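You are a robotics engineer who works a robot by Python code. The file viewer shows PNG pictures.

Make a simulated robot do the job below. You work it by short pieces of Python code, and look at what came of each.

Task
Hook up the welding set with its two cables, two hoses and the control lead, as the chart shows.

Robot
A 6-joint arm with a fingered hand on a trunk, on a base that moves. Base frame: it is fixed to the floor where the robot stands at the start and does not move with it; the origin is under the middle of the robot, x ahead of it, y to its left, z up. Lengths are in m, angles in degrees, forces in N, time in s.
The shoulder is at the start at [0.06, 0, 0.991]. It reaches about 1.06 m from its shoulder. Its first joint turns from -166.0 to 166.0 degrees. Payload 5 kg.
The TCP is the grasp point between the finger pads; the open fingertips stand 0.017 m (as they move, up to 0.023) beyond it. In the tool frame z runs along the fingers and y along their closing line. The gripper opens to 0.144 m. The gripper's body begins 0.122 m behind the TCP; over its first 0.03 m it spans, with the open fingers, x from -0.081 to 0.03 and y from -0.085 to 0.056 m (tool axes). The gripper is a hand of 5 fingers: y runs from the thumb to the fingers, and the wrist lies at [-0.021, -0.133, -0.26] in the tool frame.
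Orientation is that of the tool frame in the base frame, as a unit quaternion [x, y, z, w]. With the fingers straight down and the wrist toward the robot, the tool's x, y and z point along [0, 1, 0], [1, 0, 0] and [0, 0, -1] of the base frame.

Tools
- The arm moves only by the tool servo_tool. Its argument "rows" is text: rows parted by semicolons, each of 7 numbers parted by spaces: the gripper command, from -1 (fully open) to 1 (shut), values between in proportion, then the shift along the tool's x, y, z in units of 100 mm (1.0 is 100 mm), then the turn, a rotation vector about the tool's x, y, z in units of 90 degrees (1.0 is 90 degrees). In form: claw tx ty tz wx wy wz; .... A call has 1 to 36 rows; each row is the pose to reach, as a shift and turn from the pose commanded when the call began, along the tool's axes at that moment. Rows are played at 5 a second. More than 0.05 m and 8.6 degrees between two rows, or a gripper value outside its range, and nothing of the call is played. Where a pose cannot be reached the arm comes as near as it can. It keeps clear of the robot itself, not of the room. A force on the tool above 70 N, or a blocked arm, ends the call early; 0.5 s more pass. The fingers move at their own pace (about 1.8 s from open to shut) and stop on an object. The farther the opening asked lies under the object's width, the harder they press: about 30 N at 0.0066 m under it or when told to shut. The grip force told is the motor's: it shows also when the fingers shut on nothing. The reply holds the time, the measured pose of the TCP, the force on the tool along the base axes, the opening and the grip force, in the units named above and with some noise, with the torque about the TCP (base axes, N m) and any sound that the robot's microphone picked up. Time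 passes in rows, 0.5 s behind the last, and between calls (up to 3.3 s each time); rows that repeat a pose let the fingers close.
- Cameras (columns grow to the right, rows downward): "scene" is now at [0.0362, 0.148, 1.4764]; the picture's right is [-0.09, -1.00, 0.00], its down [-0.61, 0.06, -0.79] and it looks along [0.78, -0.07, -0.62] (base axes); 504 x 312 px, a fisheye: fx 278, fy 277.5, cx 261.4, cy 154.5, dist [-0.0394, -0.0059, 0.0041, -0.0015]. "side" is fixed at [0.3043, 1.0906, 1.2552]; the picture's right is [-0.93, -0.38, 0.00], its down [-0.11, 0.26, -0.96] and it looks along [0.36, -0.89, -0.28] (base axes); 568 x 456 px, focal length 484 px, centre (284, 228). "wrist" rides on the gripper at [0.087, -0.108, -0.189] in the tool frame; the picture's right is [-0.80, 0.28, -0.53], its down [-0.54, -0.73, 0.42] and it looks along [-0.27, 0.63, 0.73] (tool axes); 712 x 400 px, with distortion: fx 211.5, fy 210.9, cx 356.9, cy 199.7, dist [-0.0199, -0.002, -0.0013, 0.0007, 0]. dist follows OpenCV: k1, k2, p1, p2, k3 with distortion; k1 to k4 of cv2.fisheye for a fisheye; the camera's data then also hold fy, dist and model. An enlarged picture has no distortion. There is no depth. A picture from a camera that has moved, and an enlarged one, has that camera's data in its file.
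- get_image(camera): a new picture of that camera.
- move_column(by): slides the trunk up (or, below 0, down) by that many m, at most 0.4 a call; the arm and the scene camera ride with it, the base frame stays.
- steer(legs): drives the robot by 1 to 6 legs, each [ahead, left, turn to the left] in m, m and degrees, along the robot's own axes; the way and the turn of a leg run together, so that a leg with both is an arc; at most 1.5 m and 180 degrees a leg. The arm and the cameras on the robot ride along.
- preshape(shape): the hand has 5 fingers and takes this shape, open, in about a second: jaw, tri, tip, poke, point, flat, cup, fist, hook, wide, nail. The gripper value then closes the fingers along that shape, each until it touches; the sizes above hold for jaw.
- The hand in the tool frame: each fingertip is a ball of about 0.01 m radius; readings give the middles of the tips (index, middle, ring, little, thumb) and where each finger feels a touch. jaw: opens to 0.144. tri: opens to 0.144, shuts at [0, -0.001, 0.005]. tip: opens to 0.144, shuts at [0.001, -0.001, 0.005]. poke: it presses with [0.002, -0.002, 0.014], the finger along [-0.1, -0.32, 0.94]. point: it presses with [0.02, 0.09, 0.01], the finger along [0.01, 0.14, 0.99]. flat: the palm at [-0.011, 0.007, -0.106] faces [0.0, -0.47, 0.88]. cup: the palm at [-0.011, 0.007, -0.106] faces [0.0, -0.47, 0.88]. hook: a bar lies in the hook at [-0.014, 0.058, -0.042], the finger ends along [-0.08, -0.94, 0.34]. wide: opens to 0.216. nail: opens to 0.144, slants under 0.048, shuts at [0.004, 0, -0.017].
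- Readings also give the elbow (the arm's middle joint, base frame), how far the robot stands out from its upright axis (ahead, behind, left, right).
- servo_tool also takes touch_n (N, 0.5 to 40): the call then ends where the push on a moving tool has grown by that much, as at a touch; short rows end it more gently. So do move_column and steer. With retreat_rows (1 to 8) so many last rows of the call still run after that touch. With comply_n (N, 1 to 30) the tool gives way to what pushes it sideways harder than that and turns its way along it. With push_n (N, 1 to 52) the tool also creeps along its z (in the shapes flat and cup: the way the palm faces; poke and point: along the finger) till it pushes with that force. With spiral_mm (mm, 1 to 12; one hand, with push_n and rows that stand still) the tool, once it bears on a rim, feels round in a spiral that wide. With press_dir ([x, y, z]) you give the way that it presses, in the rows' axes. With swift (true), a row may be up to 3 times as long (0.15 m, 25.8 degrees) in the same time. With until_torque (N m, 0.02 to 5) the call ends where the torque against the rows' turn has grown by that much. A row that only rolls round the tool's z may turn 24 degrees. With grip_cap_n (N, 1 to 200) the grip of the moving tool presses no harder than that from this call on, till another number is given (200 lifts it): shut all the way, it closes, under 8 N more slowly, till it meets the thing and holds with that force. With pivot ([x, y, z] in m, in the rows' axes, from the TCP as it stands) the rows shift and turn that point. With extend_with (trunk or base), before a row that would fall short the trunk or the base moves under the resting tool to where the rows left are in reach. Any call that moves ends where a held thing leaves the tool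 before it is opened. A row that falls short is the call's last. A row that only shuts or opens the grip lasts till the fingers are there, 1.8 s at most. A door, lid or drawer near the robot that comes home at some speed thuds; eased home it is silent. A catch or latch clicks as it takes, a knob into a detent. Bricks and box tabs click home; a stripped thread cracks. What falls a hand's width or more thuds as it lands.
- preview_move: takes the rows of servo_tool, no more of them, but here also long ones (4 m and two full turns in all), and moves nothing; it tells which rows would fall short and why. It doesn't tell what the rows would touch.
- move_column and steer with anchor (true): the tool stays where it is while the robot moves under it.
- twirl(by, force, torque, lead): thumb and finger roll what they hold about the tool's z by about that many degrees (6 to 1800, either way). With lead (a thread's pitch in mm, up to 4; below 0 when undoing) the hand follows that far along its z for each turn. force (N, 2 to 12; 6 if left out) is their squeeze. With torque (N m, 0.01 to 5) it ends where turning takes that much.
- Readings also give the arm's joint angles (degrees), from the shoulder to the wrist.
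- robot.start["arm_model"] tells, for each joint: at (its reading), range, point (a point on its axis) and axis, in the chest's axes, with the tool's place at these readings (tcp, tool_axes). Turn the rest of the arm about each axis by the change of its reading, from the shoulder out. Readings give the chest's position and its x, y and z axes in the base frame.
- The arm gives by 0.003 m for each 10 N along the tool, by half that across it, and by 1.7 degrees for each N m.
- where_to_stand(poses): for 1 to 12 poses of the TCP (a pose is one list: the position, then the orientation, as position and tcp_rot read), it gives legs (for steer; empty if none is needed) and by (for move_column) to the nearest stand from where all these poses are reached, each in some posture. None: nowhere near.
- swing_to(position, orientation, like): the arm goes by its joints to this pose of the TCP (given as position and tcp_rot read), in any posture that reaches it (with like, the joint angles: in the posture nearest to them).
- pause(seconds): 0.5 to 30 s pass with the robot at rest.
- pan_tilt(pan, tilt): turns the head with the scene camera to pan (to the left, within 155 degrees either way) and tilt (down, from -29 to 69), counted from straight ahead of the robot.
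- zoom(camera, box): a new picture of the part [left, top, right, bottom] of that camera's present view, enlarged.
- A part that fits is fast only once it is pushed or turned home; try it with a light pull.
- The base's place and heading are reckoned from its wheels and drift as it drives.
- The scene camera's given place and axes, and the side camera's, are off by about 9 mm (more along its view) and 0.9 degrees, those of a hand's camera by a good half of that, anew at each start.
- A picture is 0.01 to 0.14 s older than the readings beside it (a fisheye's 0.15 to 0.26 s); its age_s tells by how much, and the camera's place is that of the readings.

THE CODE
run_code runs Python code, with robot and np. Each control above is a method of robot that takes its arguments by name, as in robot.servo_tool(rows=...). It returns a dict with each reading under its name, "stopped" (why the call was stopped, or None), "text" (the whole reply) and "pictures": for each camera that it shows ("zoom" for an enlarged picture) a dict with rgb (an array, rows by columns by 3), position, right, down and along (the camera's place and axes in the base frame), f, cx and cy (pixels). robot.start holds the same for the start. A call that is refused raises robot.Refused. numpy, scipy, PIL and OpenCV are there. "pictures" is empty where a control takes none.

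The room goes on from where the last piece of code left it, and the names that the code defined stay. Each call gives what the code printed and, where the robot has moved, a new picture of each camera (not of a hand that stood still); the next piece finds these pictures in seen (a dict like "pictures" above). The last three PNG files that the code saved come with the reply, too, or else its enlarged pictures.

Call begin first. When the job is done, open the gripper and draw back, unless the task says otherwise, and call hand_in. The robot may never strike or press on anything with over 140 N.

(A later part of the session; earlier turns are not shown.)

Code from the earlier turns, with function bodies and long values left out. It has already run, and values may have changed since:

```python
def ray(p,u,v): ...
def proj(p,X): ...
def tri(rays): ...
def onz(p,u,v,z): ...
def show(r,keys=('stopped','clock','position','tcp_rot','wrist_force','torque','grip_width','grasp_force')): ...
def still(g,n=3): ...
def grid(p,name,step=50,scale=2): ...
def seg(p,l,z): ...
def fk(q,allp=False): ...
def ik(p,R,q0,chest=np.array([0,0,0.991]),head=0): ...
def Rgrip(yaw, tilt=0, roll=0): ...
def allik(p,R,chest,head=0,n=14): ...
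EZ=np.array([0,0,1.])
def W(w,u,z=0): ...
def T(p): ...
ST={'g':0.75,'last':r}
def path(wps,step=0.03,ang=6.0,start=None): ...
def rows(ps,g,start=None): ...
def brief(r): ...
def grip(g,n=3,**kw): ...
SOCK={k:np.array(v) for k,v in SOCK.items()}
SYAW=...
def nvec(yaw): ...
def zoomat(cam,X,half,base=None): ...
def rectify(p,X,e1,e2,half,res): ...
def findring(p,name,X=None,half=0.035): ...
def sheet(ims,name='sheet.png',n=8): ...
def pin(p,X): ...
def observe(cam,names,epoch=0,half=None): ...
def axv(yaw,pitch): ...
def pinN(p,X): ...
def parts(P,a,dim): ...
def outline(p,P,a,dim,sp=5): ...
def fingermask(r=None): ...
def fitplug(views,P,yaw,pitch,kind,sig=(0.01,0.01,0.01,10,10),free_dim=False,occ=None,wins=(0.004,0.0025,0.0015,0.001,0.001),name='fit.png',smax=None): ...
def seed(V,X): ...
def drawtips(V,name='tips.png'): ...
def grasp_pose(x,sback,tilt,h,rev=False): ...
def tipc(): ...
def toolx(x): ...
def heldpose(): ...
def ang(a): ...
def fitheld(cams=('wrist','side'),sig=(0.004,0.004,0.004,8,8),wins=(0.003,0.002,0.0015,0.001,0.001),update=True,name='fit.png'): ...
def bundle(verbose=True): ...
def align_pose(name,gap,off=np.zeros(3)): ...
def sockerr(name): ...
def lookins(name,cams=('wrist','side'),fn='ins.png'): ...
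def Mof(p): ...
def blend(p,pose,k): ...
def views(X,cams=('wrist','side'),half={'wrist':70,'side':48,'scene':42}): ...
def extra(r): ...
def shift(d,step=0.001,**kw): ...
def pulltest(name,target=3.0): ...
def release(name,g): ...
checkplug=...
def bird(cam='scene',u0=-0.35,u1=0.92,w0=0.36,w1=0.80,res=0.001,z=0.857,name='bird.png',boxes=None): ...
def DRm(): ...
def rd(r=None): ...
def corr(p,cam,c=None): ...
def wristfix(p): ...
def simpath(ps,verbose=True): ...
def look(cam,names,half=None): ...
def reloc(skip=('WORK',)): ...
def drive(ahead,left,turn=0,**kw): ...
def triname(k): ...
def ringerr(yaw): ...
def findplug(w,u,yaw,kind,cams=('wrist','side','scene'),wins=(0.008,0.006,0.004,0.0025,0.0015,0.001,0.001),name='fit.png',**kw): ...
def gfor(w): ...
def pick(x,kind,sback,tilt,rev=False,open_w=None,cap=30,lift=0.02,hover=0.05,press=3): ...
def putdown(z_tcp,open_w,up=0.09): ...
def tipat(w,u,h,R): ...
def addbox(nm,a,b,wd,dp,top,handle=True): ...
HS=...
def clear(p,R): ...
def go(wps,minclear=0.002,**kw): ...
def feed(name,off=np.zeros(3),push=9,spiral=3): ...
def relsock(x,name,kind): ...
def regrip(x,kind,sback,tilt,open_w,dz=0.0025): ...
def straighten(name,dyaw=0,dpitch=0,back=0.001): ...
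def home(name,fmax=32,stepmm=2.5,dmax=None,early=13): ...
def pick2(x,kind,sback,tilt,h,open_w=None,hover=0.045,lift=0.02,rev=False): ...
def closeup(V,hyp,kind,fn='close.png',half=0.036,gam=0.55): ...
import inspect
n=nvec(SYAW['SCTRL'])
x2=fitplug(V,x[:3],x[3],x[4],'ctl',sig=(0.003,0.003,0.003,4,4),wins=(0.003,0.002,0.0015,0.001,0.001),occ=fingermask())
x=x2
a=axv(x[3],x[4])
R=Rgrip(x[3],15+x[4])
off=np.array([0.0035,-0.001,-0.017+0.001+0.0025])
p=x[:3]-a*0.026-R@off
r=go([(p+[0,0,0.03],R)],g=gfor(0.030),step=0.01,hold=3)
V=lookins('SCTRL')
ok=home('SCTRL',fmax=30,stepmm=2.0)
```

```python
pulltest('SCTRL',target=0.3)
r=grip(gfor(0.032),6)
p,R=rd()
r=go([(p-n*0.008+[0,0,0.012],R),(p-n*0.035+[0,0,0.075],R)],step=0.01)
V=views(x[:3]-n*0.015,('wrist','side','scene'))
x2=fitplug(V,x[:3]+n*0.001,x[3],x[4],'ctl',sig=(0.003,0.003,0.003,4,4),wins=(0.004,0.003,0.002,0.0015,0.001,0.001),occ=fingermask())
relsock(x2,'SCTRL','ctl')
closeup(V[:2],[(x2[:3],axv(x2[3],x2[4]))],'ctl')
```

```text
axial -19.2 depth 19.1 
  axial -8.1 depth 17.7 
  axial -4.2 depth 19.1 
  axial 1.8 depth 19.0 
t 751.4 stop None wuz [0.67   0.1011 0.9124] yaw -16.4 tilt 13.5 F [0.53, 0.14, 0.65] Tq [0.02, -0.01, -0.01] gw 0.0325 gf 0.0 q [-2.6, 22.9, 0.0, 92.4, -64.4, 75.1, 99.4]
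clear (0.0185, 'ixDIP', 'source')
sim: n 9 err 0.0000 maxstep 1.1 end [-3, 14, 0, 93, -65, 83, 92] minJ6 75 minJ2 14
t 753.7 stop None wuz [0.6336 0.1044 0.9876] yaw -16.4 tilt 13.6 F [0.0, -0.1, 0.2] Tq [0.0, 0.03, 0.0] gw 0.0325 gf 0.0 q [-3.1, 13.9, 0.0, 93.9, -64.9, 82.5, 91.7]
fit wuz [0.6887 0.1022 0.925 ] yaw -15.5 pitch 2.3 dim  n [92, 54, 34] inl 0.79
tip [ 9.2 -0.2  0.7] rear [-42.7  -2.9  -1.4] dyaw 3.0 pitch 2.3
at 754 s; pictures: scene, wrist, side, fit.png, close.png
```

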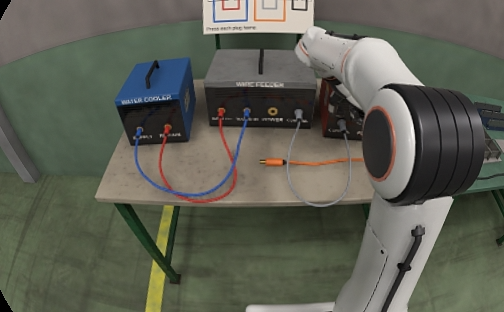

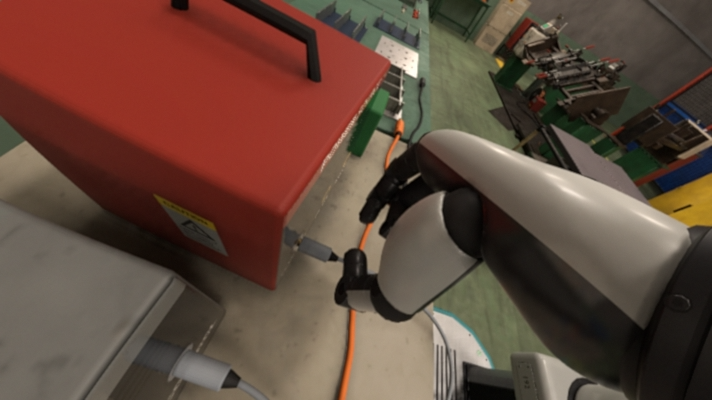

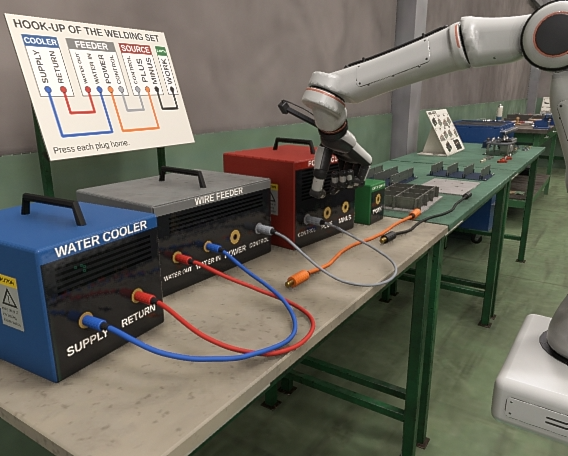

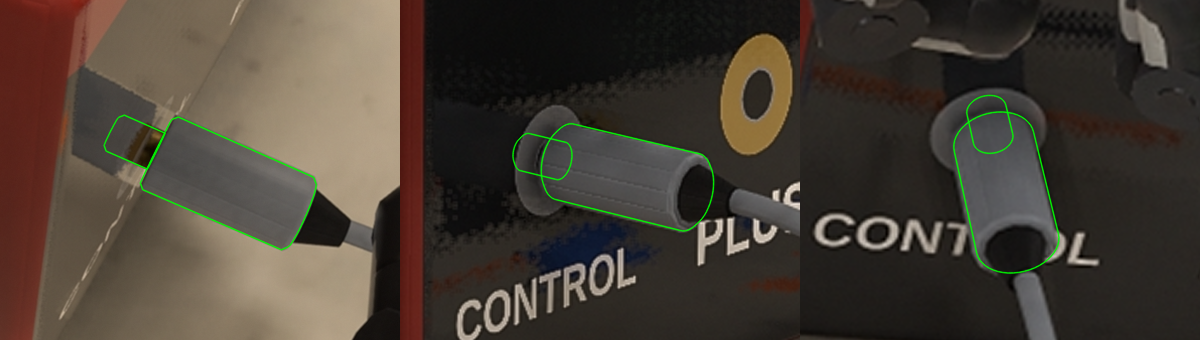

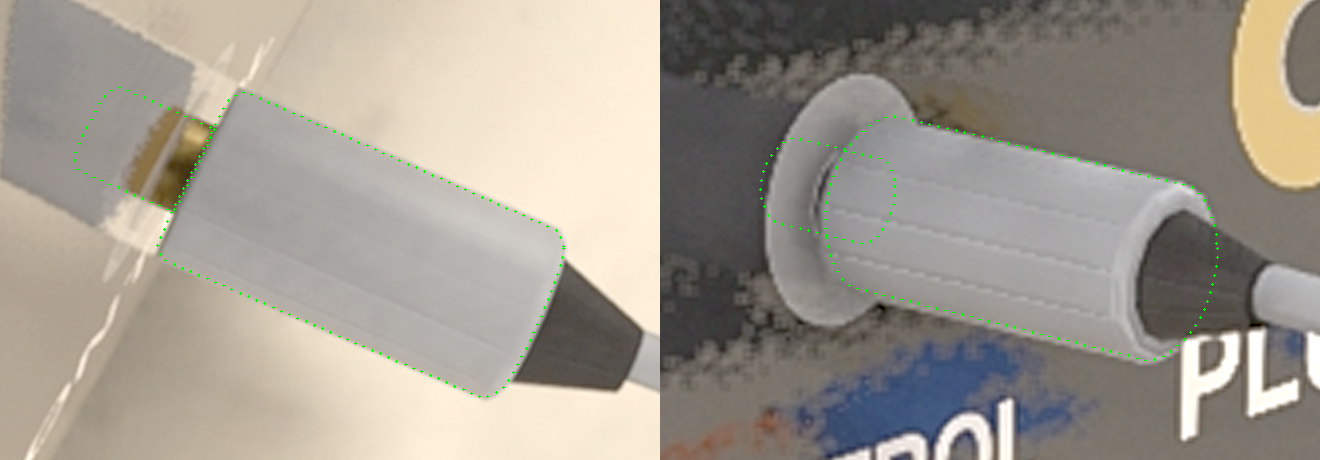

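```python
x=x2
a=axv(x[3],x[4]);R=Rgrip(x[3],15+x[4]);off=np.array([0.0035,-0.001,-0.017+0.001+0.0025])
p=x[:3]-a*0.031-R@off
r=go([(p+[0,0,0.03],R)],g=gfor(0.030),step=0.01,hold=3)
regrip(x,'ctl',0.031,15,0.030)
print(sockerr('SCTRL'))
r=straighten('SCTRL',dyaw=-0.5,dpitch=0,back=0.0)
print(sockerr('SCTRL'))
xh=fitheld(sig=(0.002,0.002,0.002,4,4),update=False);relsock(xh,'SCTRL','ctl')
```

```text
clear (0.0235, 'ixDIP', 'source')
sim: n 6 err 0.0000 maxstep 1.8 end [-3, 17, 0, 97, -65, 73, 102] minJ6 73 minJ2 14
t 755.6 stop None wuz [0.6595 0.1043 0.9395] yaw -15.5 tilt 17.5 F [0.28, 0.04, -0.03] Tq [-0.01, -0.03, -0.01] gw 0.0282 gf 0.1 q [-2.9, 17.2, 0.0, 97.3, -64.9, 71.9, 102.6]
clear (0.0231, 'ixDIP', 'source')
sim: n 15 err 0.0000 maxstep 0.4 end [-3, 19, 0, 99, -66, 69, 107] minJ6 69 minJ2 17
t 759.2 stop None wuz [0.6584 0.1015 0.9088] yaw -15.3 tilt 17.0 F [0.19, -0.16, -0.01] Tq [0.0, 0.01, -0.01] gw 0.0282 gf 0.1 q [-3.0, 19.2, 0.0, 99.1, -65.9, 69.4, 106.3]
t 761.6 stop None wuz [0.658  0.1014 0.9088] yaw -15.3 tilt 17.0 F [-0.42, 0.71, 0.0] Tq [-0.05, -0.02, 0.01] gw 0.0141 gf 4.8 q [-2.9, 19.1, 0.0, 99.1, -65.9, 69.4, 106.3]
  | touch: [[0.0062, 0.0072, -0.0157], -, -, -, [0.0013, -0.0129, -0.0154]]
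t 762.7 stop None wuz [0.6582 0.1012 0.9089] yaw -15.3 tilt 17.0 F [-0.15, 0.83, 0.04] Tq [0.0, -0.01, 0.01] gw 0.0119 gf 30.1 q [-2.9, 19.2, 0.0, 99.1, -65.9, 69.4, 106.3]
  | touch: [[0.0037, 0.0077, -0.015], -, -, -, [0.0021, -0.0115, -0.0165]]
[ 9.1973 -0.1762  0.6727]
clear (0.0226, 'thumbIP', 'source')
sim: n 6 err 0.0000 maxstep 1.2 end [-3, 22, 0, 95, -66, 76, 104] minJ6 69 minJ2 19
t 764.6 stop None wuz [0.6577 0.104  0.9108] yaw -19.2 tilt 14.8 F [1.07, -1.15, 0.2] Tq [0.03, -0.01, 0.03] gw 0.0116 gf 29.7 q [-3.5, 21.6, 0.0, 94.8, -65.5, 76.0, 103.8]
[ 9.204  -0.3118  0.9121]
fit wuz [0.6886 0.1036 0.9259] yaw -18.2 pitch 2.2 dim  n [89, 17] inl 0.92
 in tool [33.6227 -3.1461 -6.7128] [ 0.9759 -0.017   0.2176] change mm [-0.1166 -0.7326 -0.2274] deg 2.4
tip [9.  0.7 1.6] rear [-42.9   0.4  -0.5] dyaw 0.3 pitch 2.2
at 765 s; pictures: scene, wrist, side, fit.png
```

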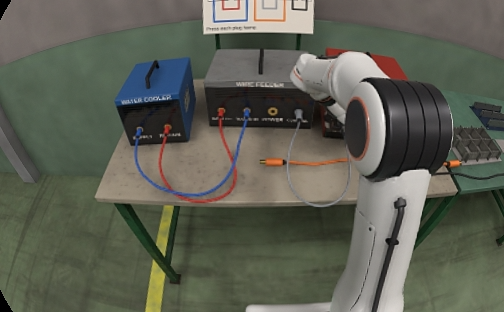

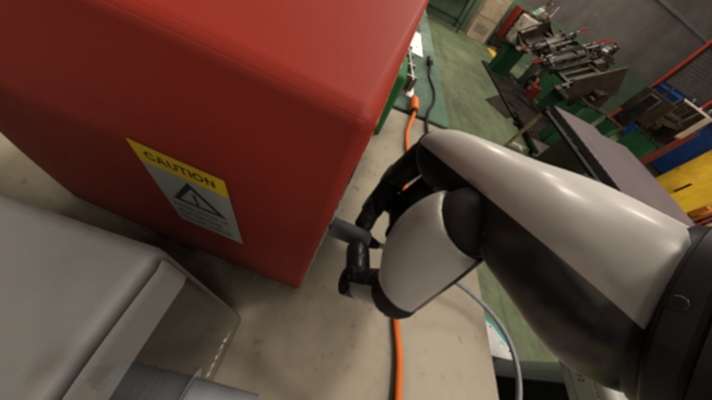

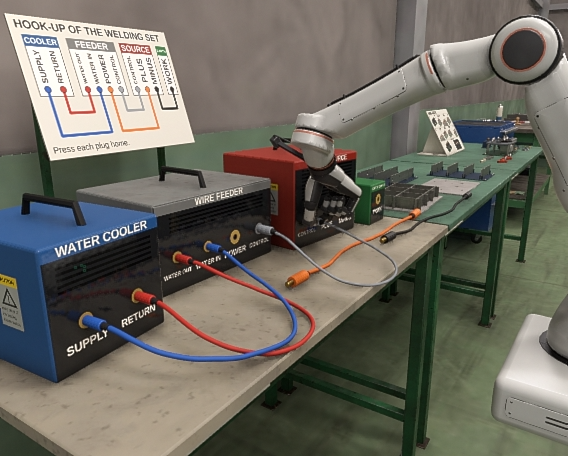

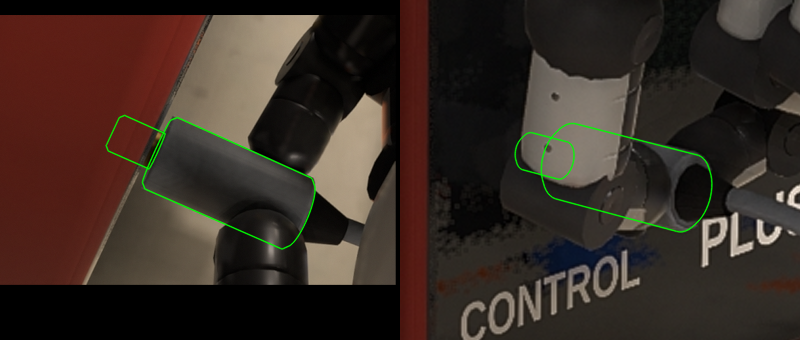

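```python
def wiggle(name,push=20,amp=0.0012,turns=2,per=8,lead=3):
    p,R=rd();n=nvec(SYAW[name]);l=np.cross(EZ,n);g=ST['g']
    L=[np.zeros(3)]*lead
    for i in range(turns*per):
        k=min(1,(i+1)/2);L.append(amp*k*(np.cos(2*np.pi*i/per)*l+np.sin(2*np.pi*i/per)*EZ))
    L+=[np.zeros(3)]*2
    s='; '.join('%.3f %.5f %.5f %.5f 0 0 0'%(g,*(R.T@d*10)) for d in L)
    r=robot.servo_tool(rows=s,push_n=push,press_dir=[float(v) for v in R.T@n]);brief(r);extra(r);print(sockerr(name),clear(*rd()))
    return r
r=wiggle('SCTRL',19)
```

```text
t 769.0 stop None wuz [0.6623 0.1027 0.9107] yaw -19.9 tilt 15.0 F [-19.2, 4.0, 1.0] Tq [-0.05, -0.33, -0.18] gw 0.0119 gf 30.5 q [-3.4, 22.7, 0.0, 93.4, -65.5, 76.6, 103.8]
  | touch: [[0.0058, 0.0086, -0.0149], -, -, -, [0.0009, -0.0107, -0.0174]]
  | heard: snap
[13.9047 -1.7045  0.9824] (0.0171, 'thumbIP', 'source')
at 769 s; pictures: scene, wrist, side
```

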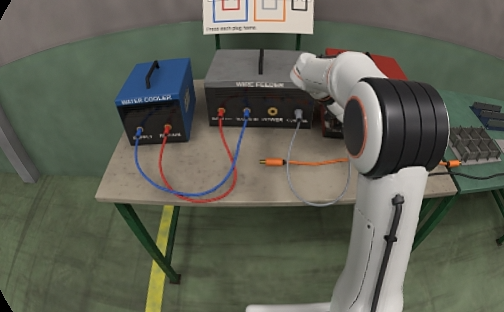

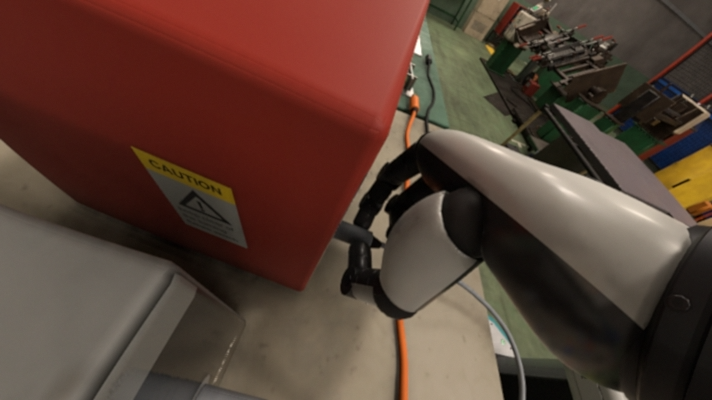

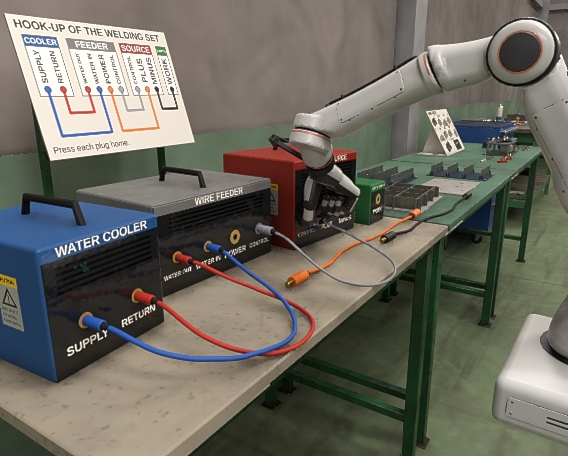

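```python
pulltest('SCTRL')
r=shift(n*0.0008,hold=2,quiet=True)
r=release('SCTRL',gfor(0.032))
p,R=rd();r=go([(p-n*0.01+[0,0,0.02],R)],step=0.01,quiet=True)
V=checkplug('SCTRL','ctl')
```

```text
axial -9.5 depth 13.0 
  axial -3.4 depth 12.8 
  axial 2.4 depth 11.5 
  axial 3.3 depth 11.4 
t 777.8 stop None wuz [0.66   0.1037 0.9112] yaw -19.5 tilt 14.7 F [-0.01, -0.48, 0.02] Tq [0.0, 0.01, -0.01] gw 0.0324 gf 0.1 q [-3.4, 22.1, 0.0, 94.0, -65.5, 76.5, 103.4]
clear (0.0277, 'thumbIP', 'source')
sim: n 8 err 0.0000 maxstep 1.0 end [-4, 15, 0, 95, -66, 83, 97] minJ6 76 minJ2 15
t 779.7 stop None wuz [0.6288 0.1073 0.971 ] yaw -19.0 tilt 14.7 F [0.6, -0.7, 0.4] Tq [0.02, -0.02, 0.02] gw 0.0324 gf 0.1 q [-4.0, 14.3, 0.0, 96.0, -65.8, 82.0, 97.1]
fit wuz [0.6911 0.1026 0.9255] yaw -16.5 pitch 2.2 dim  n [83, 52] inl 0.88
SCTRL body face vs panel mm -0.4
at 781 s; pictures: scene, wrist, side, fit.png
```

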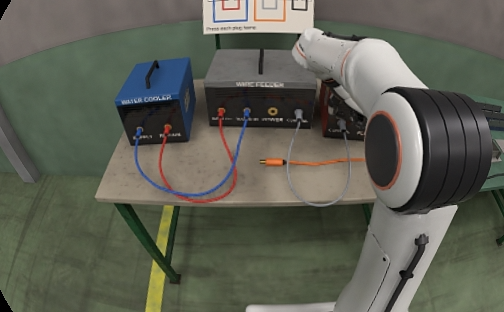

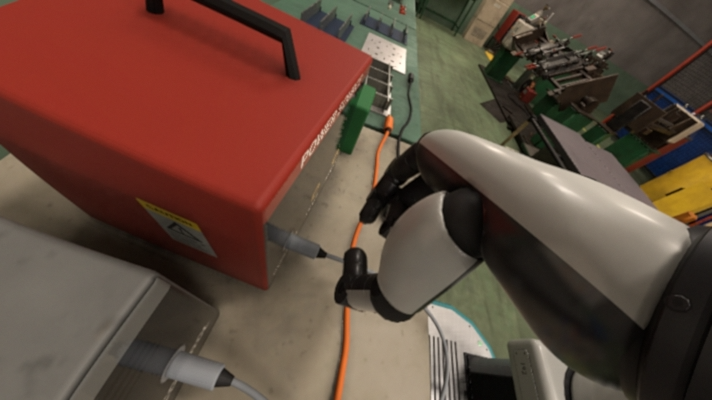

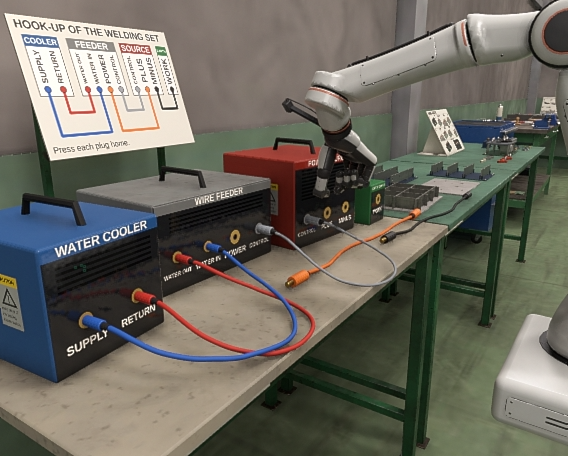

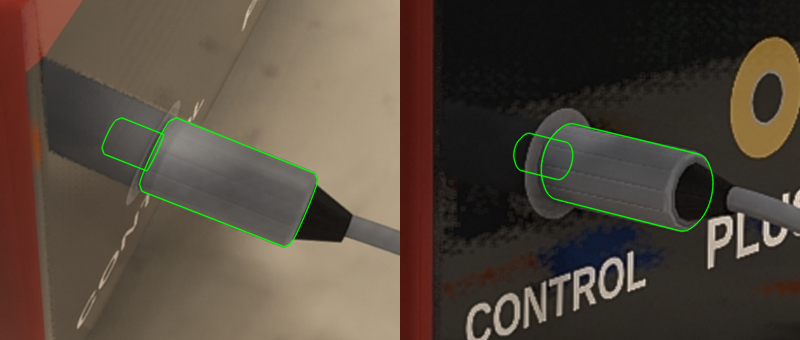

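```python
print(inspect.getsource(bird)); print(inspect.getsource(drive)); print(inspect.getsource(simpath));print(HS)
p,R=rd()
r=go([(W(0.56,0.13,1.05),Rgrip(-10,14)),(W(0.55,0.25,1.06),Rgrip(40,12)),(W(0.575,0.32,1.0),Rgrip(77.5,12))])
bird('side',0.6,-0.8)
```

```text
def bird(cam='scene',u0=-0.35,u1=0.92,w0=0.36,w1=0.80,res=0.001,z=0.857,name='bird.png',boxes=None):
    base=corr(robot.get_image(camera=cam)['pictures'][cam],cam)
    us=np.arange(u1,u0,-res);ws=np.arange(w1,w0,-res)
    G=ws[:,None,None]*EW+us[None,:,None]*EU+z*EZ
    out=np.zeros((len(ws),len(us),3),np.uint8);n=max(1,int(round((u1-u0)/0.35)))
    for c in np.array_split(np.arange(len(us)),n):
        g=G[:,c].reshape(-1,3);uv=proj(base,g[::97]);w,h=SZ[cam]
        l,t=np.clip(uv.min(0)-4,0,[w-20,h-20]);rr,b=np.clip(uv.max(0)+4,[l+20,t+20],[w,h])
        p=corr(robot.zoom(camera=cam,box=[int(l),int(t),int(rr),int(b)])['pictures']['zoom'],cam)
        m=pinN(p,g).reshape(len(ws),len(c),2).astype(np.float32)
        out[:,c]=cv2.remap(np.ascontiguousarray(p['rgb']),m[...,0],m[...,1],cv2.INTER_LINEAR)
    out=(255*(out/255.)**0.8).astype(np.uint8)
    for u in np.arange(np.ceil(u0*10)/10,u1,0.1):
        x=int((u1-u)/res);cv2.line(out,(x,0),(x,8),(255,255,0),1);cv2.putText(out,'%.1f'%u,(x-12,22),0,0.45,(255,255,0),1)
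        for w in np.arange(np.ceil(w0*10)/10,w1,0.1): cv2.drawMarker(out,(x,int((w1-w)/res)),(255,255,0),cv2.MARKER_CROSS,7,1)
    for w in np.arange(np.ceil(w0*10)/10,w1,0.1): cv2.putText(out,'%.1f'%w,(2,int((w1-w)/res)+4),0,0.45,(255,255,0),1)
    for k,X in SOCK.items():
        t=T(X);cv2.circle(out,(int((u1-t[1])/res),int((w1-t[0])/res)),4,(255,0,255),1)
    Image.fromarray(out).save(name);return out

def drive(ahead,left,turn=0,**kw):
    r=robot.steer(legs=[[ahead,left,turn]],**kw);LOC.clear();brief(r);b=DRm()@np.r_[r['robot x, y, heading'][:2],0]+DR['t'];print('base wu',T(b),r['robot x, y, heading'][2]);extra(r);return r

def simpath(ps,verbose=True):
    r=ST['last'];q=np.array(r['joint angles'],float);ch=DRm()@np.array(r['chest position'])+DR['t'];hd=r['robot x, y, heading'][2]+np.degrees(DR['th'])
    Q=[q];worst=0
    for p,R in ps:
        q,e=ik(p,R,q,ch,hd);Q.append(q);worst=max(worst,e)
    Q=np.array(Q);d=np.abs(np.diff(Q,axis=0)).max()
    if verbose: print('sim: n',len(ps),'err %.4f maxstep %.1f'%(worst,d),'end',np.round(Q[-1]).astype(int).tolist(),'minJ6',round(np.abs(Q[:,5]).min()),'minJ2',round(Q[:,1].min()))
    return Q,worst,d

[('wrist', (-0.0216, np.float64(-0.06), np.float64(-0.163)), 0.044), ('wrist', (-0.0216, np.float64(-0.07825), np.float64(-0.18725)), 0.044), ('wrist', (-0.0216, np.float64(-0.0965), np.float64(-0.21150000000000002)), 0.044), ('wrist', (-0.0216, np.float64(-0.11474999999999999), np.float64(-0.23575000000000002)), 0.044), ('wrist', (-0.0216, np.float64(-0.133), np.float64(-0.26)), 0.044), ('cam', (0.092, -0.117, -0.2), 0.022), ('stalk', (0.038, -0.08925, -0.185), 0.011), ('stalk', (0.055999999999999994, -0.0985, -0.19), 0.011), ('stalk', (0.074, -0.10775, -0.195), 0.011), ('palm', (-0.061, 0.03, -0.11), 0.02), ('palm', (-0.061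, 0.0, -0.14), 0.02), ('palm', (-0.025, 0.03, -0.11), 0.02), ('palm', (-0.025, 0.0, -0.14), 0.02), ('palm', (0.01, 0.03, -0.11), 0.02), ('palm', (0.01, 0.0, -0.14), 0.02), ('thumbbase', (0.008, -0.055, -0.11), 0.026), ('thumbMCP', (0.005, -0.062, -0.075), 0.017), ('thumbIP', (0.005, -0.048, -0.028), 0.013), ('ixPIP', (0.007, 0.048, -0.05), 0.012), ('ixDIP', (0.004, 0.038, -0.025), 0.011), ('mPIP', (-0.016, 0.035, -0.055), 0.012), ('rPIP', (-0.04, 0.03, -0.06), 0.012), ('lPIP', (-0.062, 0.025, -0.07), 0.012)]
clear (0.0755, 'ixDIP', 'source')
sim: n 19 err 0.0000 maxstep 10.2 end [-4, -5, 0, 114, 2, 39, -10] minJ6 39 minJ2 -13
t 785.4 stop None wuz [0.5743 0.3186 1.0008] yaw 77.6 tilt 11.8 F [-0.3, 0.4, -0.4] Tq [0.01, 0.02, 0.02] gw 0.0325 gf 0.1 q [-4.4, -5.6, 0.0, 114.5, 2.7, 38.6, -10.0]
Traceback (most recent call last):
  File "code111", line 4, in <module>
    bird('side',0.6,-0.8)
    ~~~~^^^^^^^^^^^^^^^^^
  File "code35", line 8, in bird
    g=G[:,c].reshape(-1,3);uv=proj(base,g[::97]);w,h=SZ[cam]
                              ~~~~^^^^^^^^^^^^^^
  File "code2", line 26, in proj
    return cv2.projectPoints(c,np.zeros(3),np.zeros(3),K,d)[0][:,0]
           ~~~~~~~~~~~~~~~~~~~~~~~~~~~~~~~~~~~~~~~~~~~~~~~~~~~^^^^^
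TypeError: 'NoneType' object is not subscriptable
at 785 s; pictures: scene, wrist, side
```

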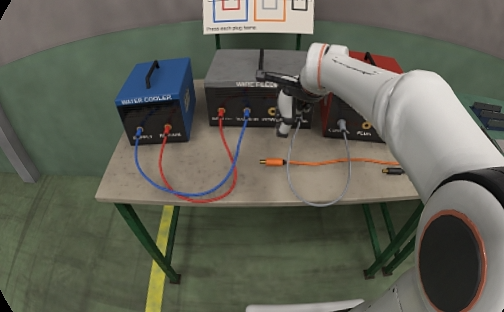

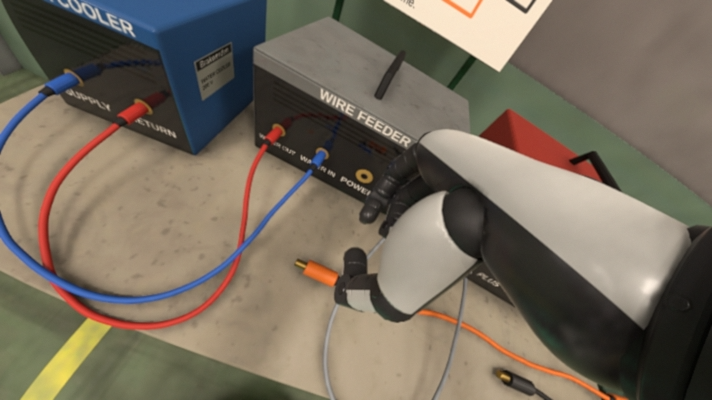

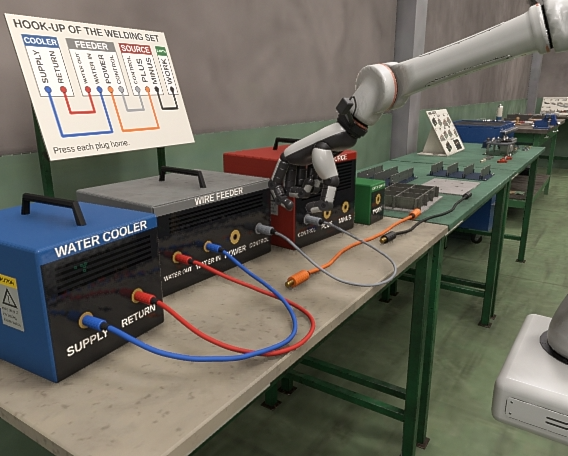

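```python
o1=bird('side',-0.8,0.6,name='bird.png')
o2=bird('scene',-0.2,0.7,name='bird2.png')
x=findplug(0.58,0.355,78,'pow')
```

```text
fit wuz [0.5726 0.3502 0.8624] yaw 76.4 pitch -0.5 dim  n [105, 71, 62] inl 0.88
at 785 s; pictures: bird.png, bird2.png, fit.png
```

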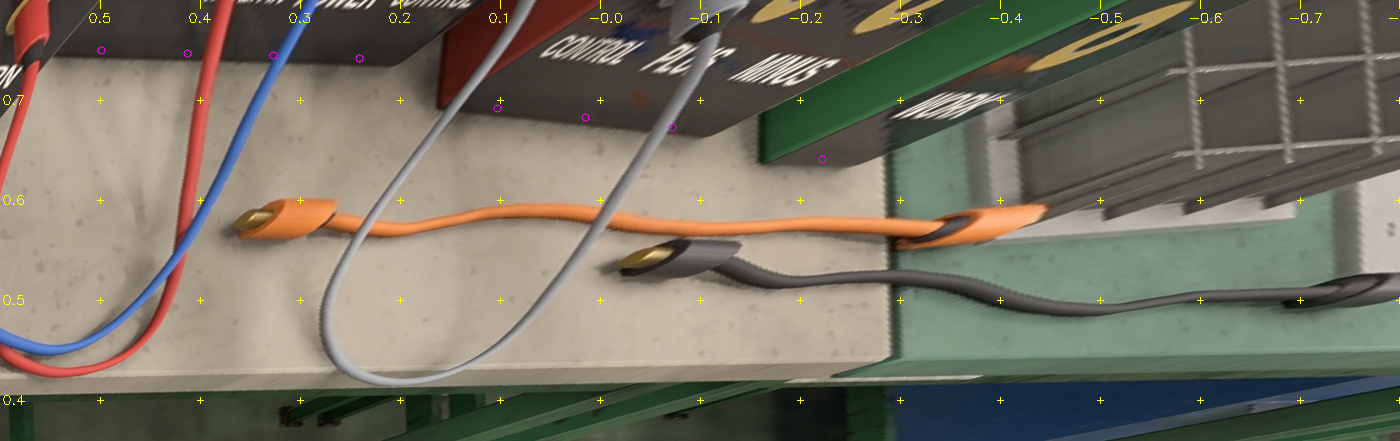

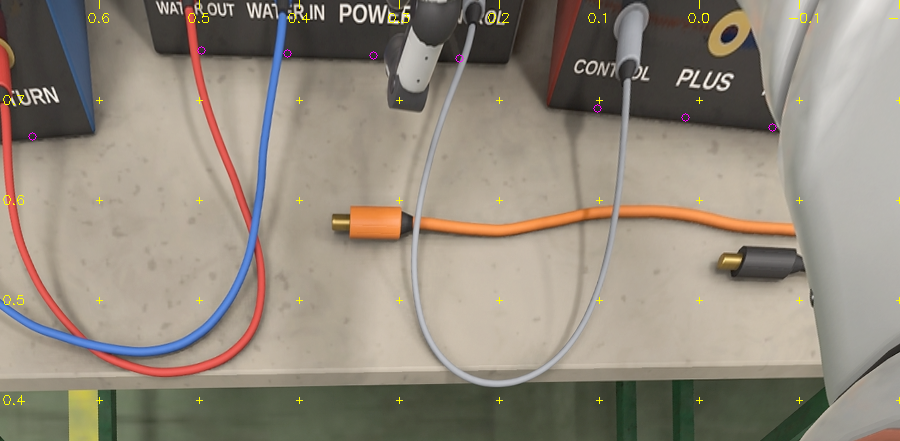

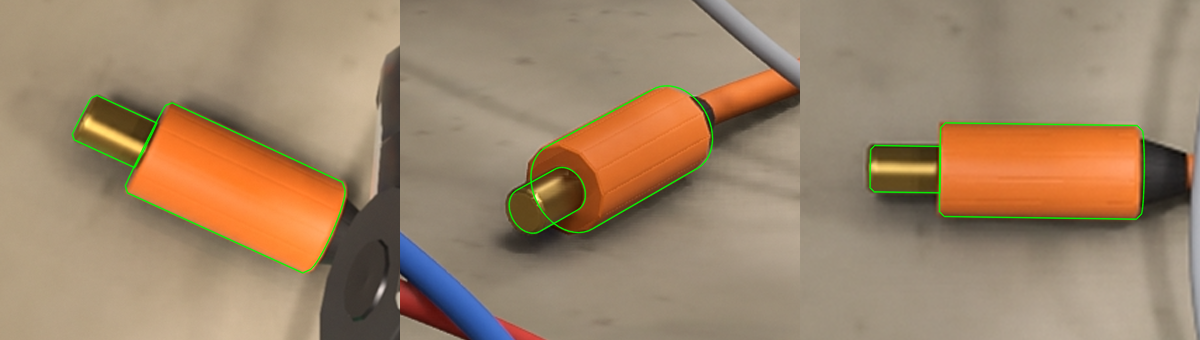

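```python
r=robot.preshape(shape='tri');rd(r);ST['g']=-1
r=grip(gfor(0.036),8)
for tl in (8,10,12):
    R=Rgrip(SYAW['POWER'],tl);p=SOCK['POWER']-nvec(SYAW['POWER'])*0.028-R@np.array([0,0,0.005]);print(tl,clear(p,R))
r=pick(x,'pow',0.029,10,open_w=0.036,cap=200,lift=0.015)
xh=fitheld()
```

```text
t 789.9 stop None wuz [0.5744 0.3187 1.0007] yaw 77.6 tilt 11.9 F [-0.03, -0.04, 0.0] Tq [-0.02, 0.01, -0.01] gw 0.0358 gf 0.0 q [-4.4, -5.6, 0.0, 114.5, 2.7, 38.6, -10.0]
8 (0.0103, 'thumbbase', 'feeder')
10 (0.0142, 'thumbbase', 'feeder')
12 (0.017, 'thumbIP', 'feeder')
t 796.2 stop None wuz [0.5719 0.3215 0.8692] yaw 76.4 tilt 9.9 F [0.32, -0.23, 1.62] Tq [-0.08, -0.05, -0.04] gw 0.0358 gf 0.1 q [-6.3, 2.6, 0.0, 125.2, 9.7, 16.7, -5.9]
  | touch: [-, [-0.0174, 0.0249, 0.017], -, -, -]
t 798.6 stop None wuz [0.5718 0.3217 0.8692] yaw 76.4 tilt 9.9 F [0.73, -0.48, 3.06] Tq [-0.05, -0.02, 0.0] gw 0.0189 gf 4.8 q [-6.3, 2.6, 0.0, 125.2, 9.7, 16.7, -5.9]
  | touch: [[0.0119, 0.0112, 0.0066], [-0.0149, 0.0142, 0.0104], -, -, [-0.0007, -0.0118, 0.0051]]
t 800.4 stop None wuz [0.5717 0.3207 0.872 ] yaw 76.3 tilt 9.9 F [-0.06, -0.07, -0.57] Tq [-0.01, 0.0, -0.02] gw 0.0165 gf 30.1 q [-6.3, 2.4, 0.0, 125.0, 9.2, 17.4, -5.6]
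  | touch: [[0.0119, 0.011, 0.0084], [-0.0128, 0.0123, 0.005], -, -, [-0.0008, -0.0122, 0.0049]]
clear (0.1096, 'palm', 'source')
t 801.6 stop None wuz [0.5711 0.3201 0.8877] yaw 76.3 tilt 9.9 F [0.5, -0.6, -0.7] Tq [-0.03, 0.02, -0.01] gw 0.0165 gf 30.2 q [-6.3, 0.9, 0.0, 124.1, 6.8, 20.1, -4.6]
  | touch: [[0.0109, 0.0121, 0.008], [-0.0118, 0.0118, 0.0046], -, -, [-0.0004, -0.0118, 0.0043]]
fit wuz [0.5704 0.3493 0.8797] yaw 76.9 pitch -1.9 dim  n [92, 34] inl 0.89
 in tool [27.3629 -1.3008 12.9149] [ 0.9789 -0.0111  0.2041] change mm [ 0.4128 -1.5655  1.3302] deg 1.5
at 802 s; pictures: scene, wrist, side, fit.png
```

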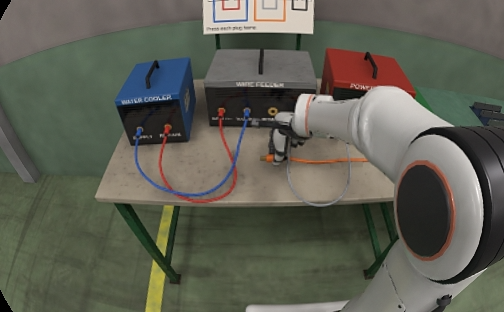

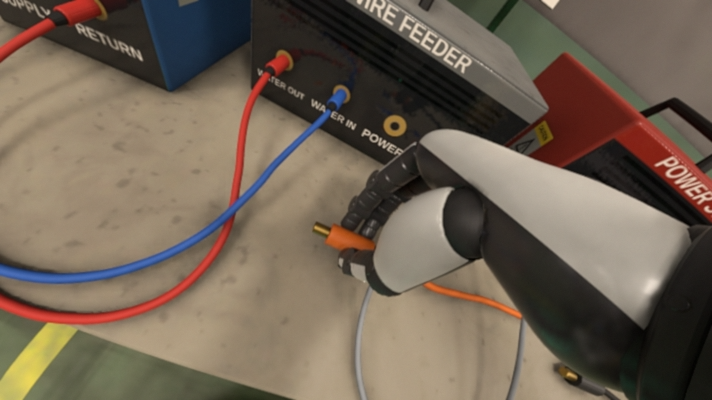

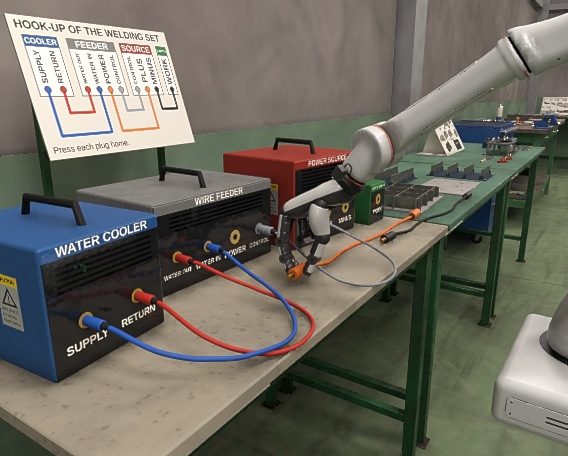

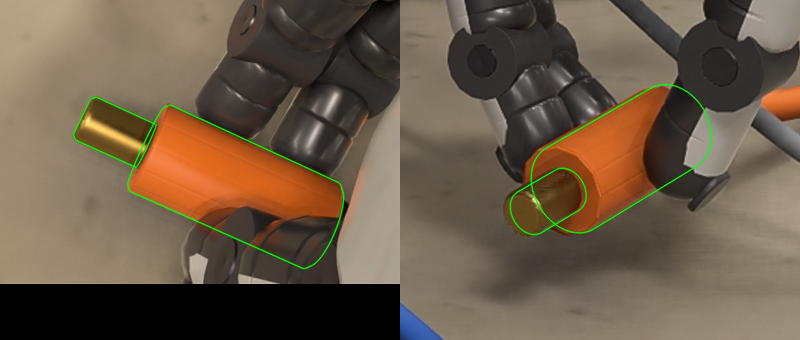

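```python
pa,Ra=align_pose('POWER',0.03)
print(T(pa))
r=go([(W(0.595,0.335,0.905),Rgrip(45,10)),(W(0.63,0.338,0.925),Rgrip(10,11)),(pa,Ra)],step=0.01,ang=4,hold=3)
extra(r)
xh=fitheld()
```

```text
[0.6676 0.3279 0.9316]
clear (0.0641, 'thumbIP', 'feeder')
sim: n 24 err 0.0000 maxstep 15.7 end [-24, 31, 0, 78, -68, 99, 99] minJ6 20 minJ2 1
t 807.1 stop None wuz [0.6684 0.3305 0.9322] yaw -14.6 tilt 11.9 F [-0.23, -0.01, -0.92] Tq [-0.03, -0.01, 0.0] gw 0.0148 gf 30.1 q [-24.1, 30.4, 0.0, 78.0, -68.2, 98.4, 99.0]
  | touch: [[0.0106, 0.0125, 0.0079], [-0.011, 0.0124, 0.0063], -, -, [0.0, -0.0116, 0.0061]]
fit wuz [0.6983 0.3296 0.9237] yaw -14.7 pitch 0.5 dim  n [92, 36] inl 0.91
 in tool [27.4887 -0.0894 14.4837] [0.9804 0.002  0.1969] change mm [0.1258 1.2115 1.5689] deg 0.9
at 807 s; pictures: scene, wrist, side, fit.png
```

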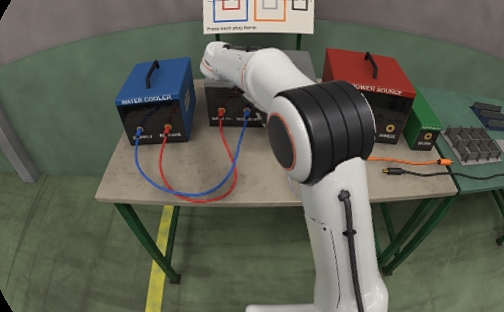

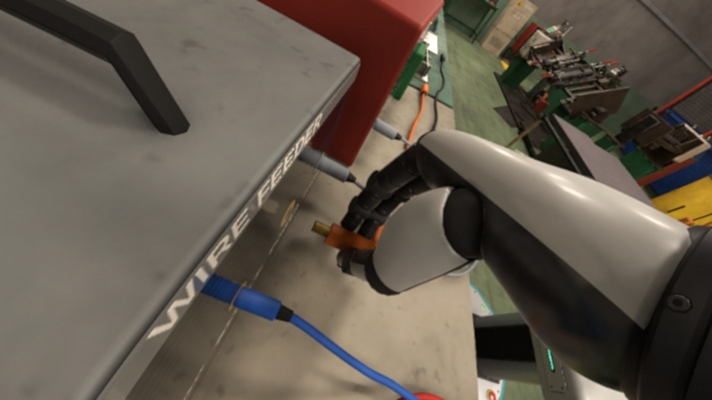

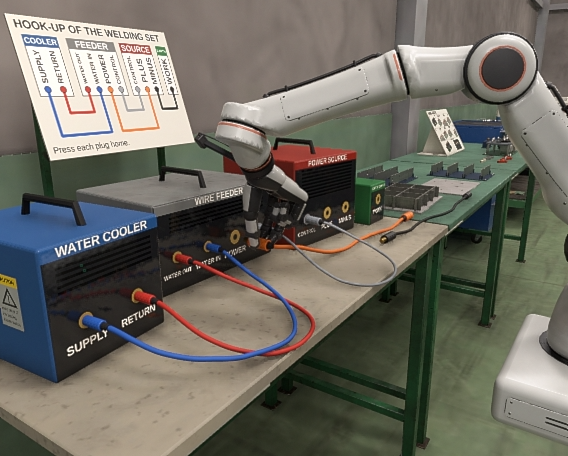

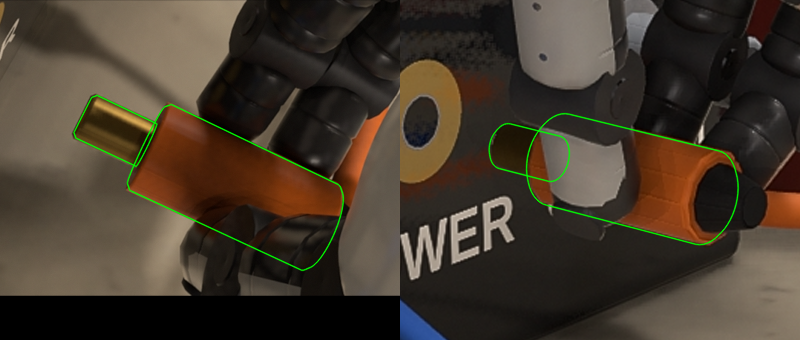

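```python
p,R=align_pose('POWER',0.006);r=go([(p,R)],step=0.006,hold=2,touch_n=4);extra(r)
xh=fitheld(sig=(0.002,0.002,0.002,3,3))
V=lookins('POWER')
```

```text
clear (0.0409, 'thumbIP', 'feeder')
sim: n 4 err 0.0000 maxstep 1.6 end [-23, 34, 0, 72, -69, 100, 95] minJ6 98 minJ2 30
t 808.9 stop None wuz [0.6911 0.3268 0.933 ] yaw -14.1 tilt 11.6 F [0.47, -0.34, -1.03] Tq [-0.02, -0.04, 0.0] gw 0.0155 gf 30.4 q [-23.0, 33.9, 0.0, 72.4, -68.8, 99.7, 95.7]
  | touch: [[0.0113, 0.0117, 0.0081], [-0.0119, 0.0125, 0.0049], -, -, [0.0003, -0.012, 0.0063]]
fit wuz [0.7207 0.326  0.924 ] yaw -14.9 pitch -0.4 dim  n [92, 36] inl 0.97
 in tool [27.2111 -0.0484 14.745 ] [0.9782 0.0137 0.2071] change mm [-0.2776  0.0409  0.2612] deg 0.9
tip vs socket (in,left,up) mm [-6.313  -1.6052 -0.6078]
at 809 s; pictures: scene, wrist, side, fit.png, ins.png
```

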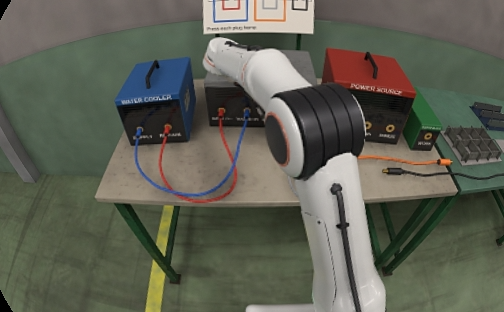

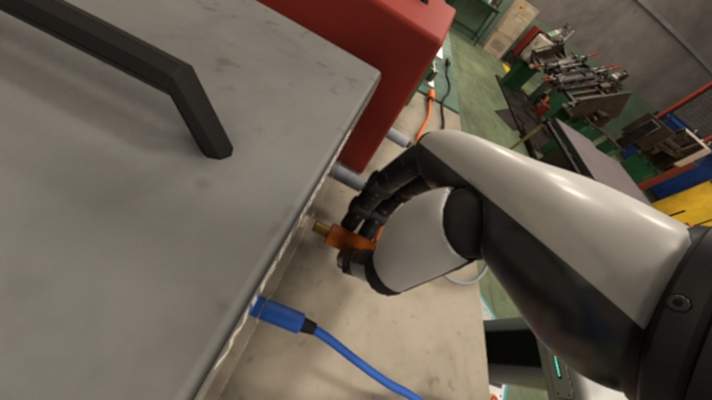

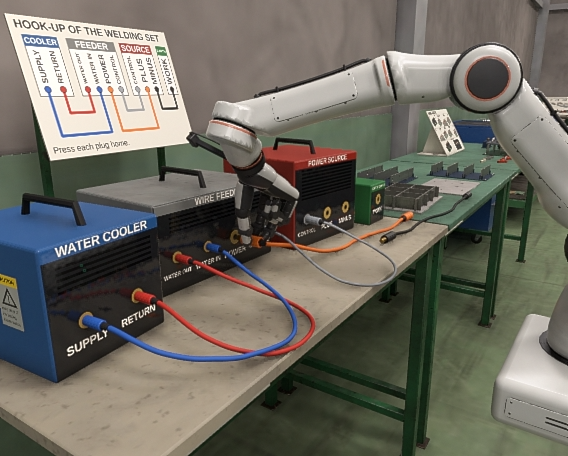

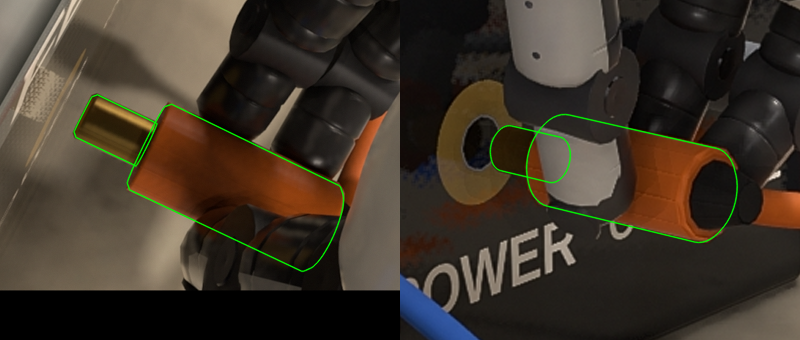

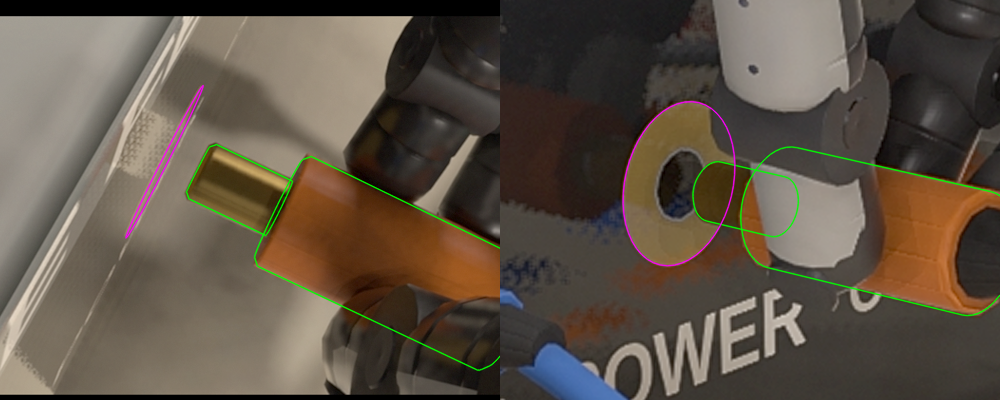

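```python
def feed2(name,off=np.zeros(3),depth=0.013,touch=4):
    for gap in (0.004,0.003):
        p,R=align_pose(name,gap,off);r=go([(p,R)],step=0.004,hold=2,touch_n=4,quiet=True)
    e=sockerr(name);print('before',e,'clear',clear(*rd()))
    p,R=align_pose(name,0.002,off);p2,_=align_pose(name,-depth,off)
    r=go([(p,R),(p2,R)],step=0.001,hold=2,touch_n=touch,quiet=True);e=sockerr(name);print('fed',e,r['wrist_force']);extra(r)
    return e
e=feed2('POWER')
```

```text
before [-1.7745  1.9066 -0.7132] clear (0.0374, 'thumbIP', 'feeder')
t 813.8 stop stopped in row 15: the force on the tool changed by as much as was asked; the commanded pose now lies on the row's line, as far along as the tool got wuz [0.7032 0.3271 0.934 ] yaw -13.4 tilt 12.1 F [-2.2, -0.2, 0.2] Tq [0.01, -0.02, -0.01] gw 0.0143 gf 29.5 q [-22.6, 35.2, 0.0, 70.4, -69.0, 99.2, 95.0]
fed [ 5.793  -0.4131  0.8294] [-2.2, -0.2, 0.2]
  | touch: [[0.0116, 0.0103, 0.0086], [-0.0122, 0.0123, 0.0044], -, -, [0.0003, -0.012, 0.0064]]
at 814 s; pictures: scene, wrist, side
```

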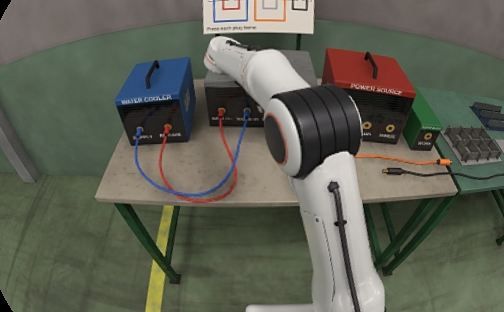

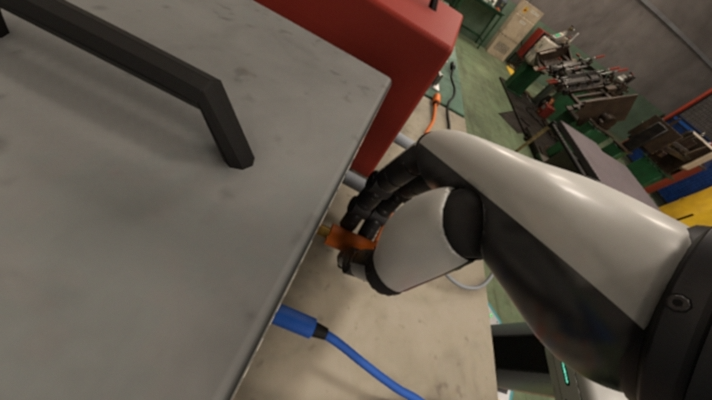

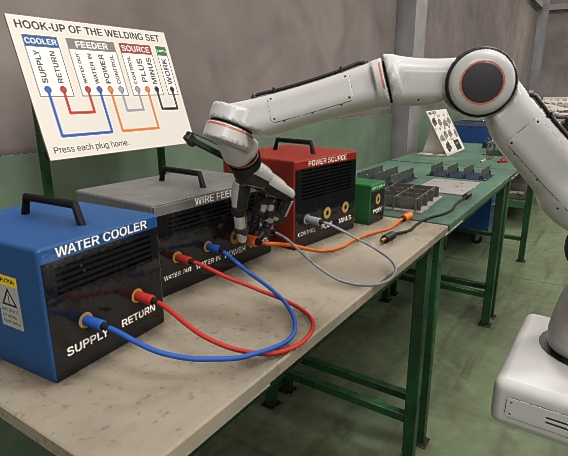

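```python
r=wiggle('POWER',10,amp=0.0008,turns=1,lead=3)
if 'snap' not in r['text'] and sockerr('POWER')[0]>7.5:
    r=wiggle('POWER',18,amp=0.001,turns=2,lead=2)
```

```text
t 816.7 stop None wuz [0.7096 0.3257 0.932 ] yaw -13.6 tilt 11.9 F [-9.1, 0.3, 0.8] Tq [-0.02, -0.02, -0.09] gw 0.0147 gf 30.3 q [-22.3, 36.7, 0.0, 68.1, -69.3, 100.1, 93.8]
  | touch: [[0.0122, 0.0104, 0.0082], [-0.0121, 0.0115, 0.0051], -, -, [-0.0013, -0.0117, 0.0068]]
[12.2296 -1.7049 -1.3514] (0.0232, 'thumbIP', 'feeder')
t 820.9 stop None wuz [0.713  0.3259 0.934 ] yaw -13.8 tilt 11.4 F [-18.2, 1.5, 2.3] Tq [-0.01, 0.01, -0.18] gw 0.0146 gf 29.3 q [-22.1, 38.0, 0.0, 66.0, -69.6, 101.5, 92.3]
  | touch: [[0.0122, 0.0103, 0.0082], [-0.0122, 0.0114, 0.0054], -, -, [-0.0015, -0.0114, 0.0064]]
[15.5675 -1.5922  0.2036] (0.0193, 'thumbIP', 'feeder')
at 821 s; pictures: scene, wrist, side
```

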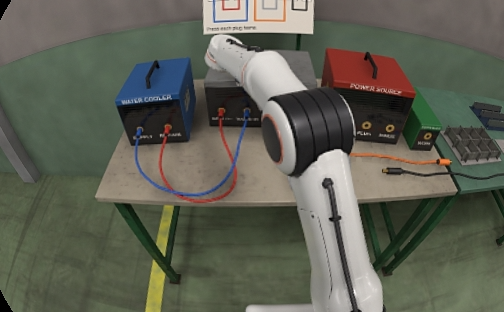

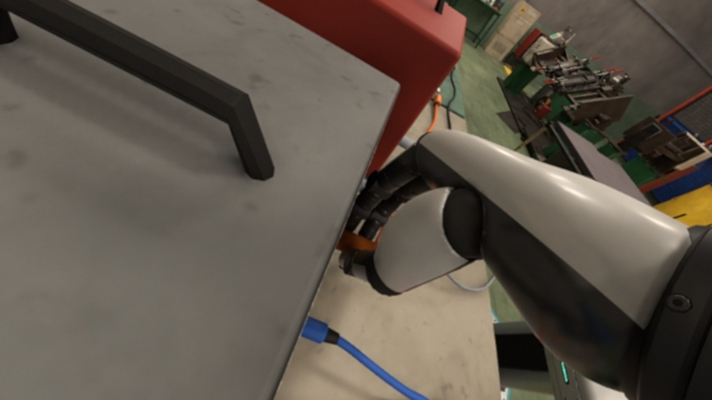

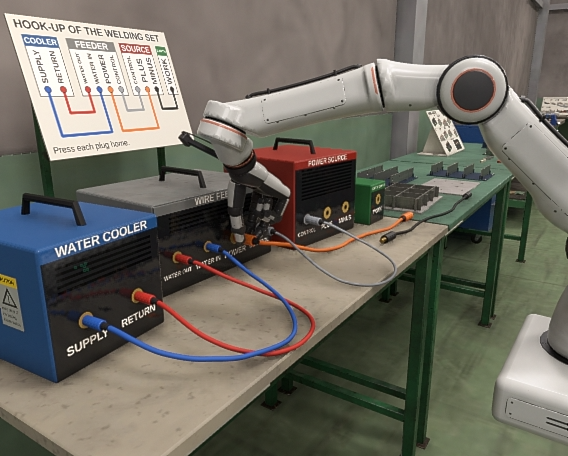

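```python
r=wiggle('POWER',24,amp=0.001,turns=2,lead=2)
```

```text
t 825.2 stop None wuz [0.7199 0.3263 0.9337] yaw -14.0 tilt 11.3 F [-24.2, 4.9, 3.9] Tq [-0.03, 0.08, -0.25] gw 0.0146 gf 30.2 q [-21.9, 39.4, 0.0, 63.6, -70.0, 102.6, 91.1]
  | touch: [[0.0118, 0.0106, 0.0086], [-0.013, 0.0117, 0.005], -, -, [-0.0037, -0.0127, 0.006]]
  | heard: snap
[22.3891 -1.1327 -0.1783] (0.0122, 'thumbIP', 'feeder')
at 825 s; pictures: scene, wrist, side
```

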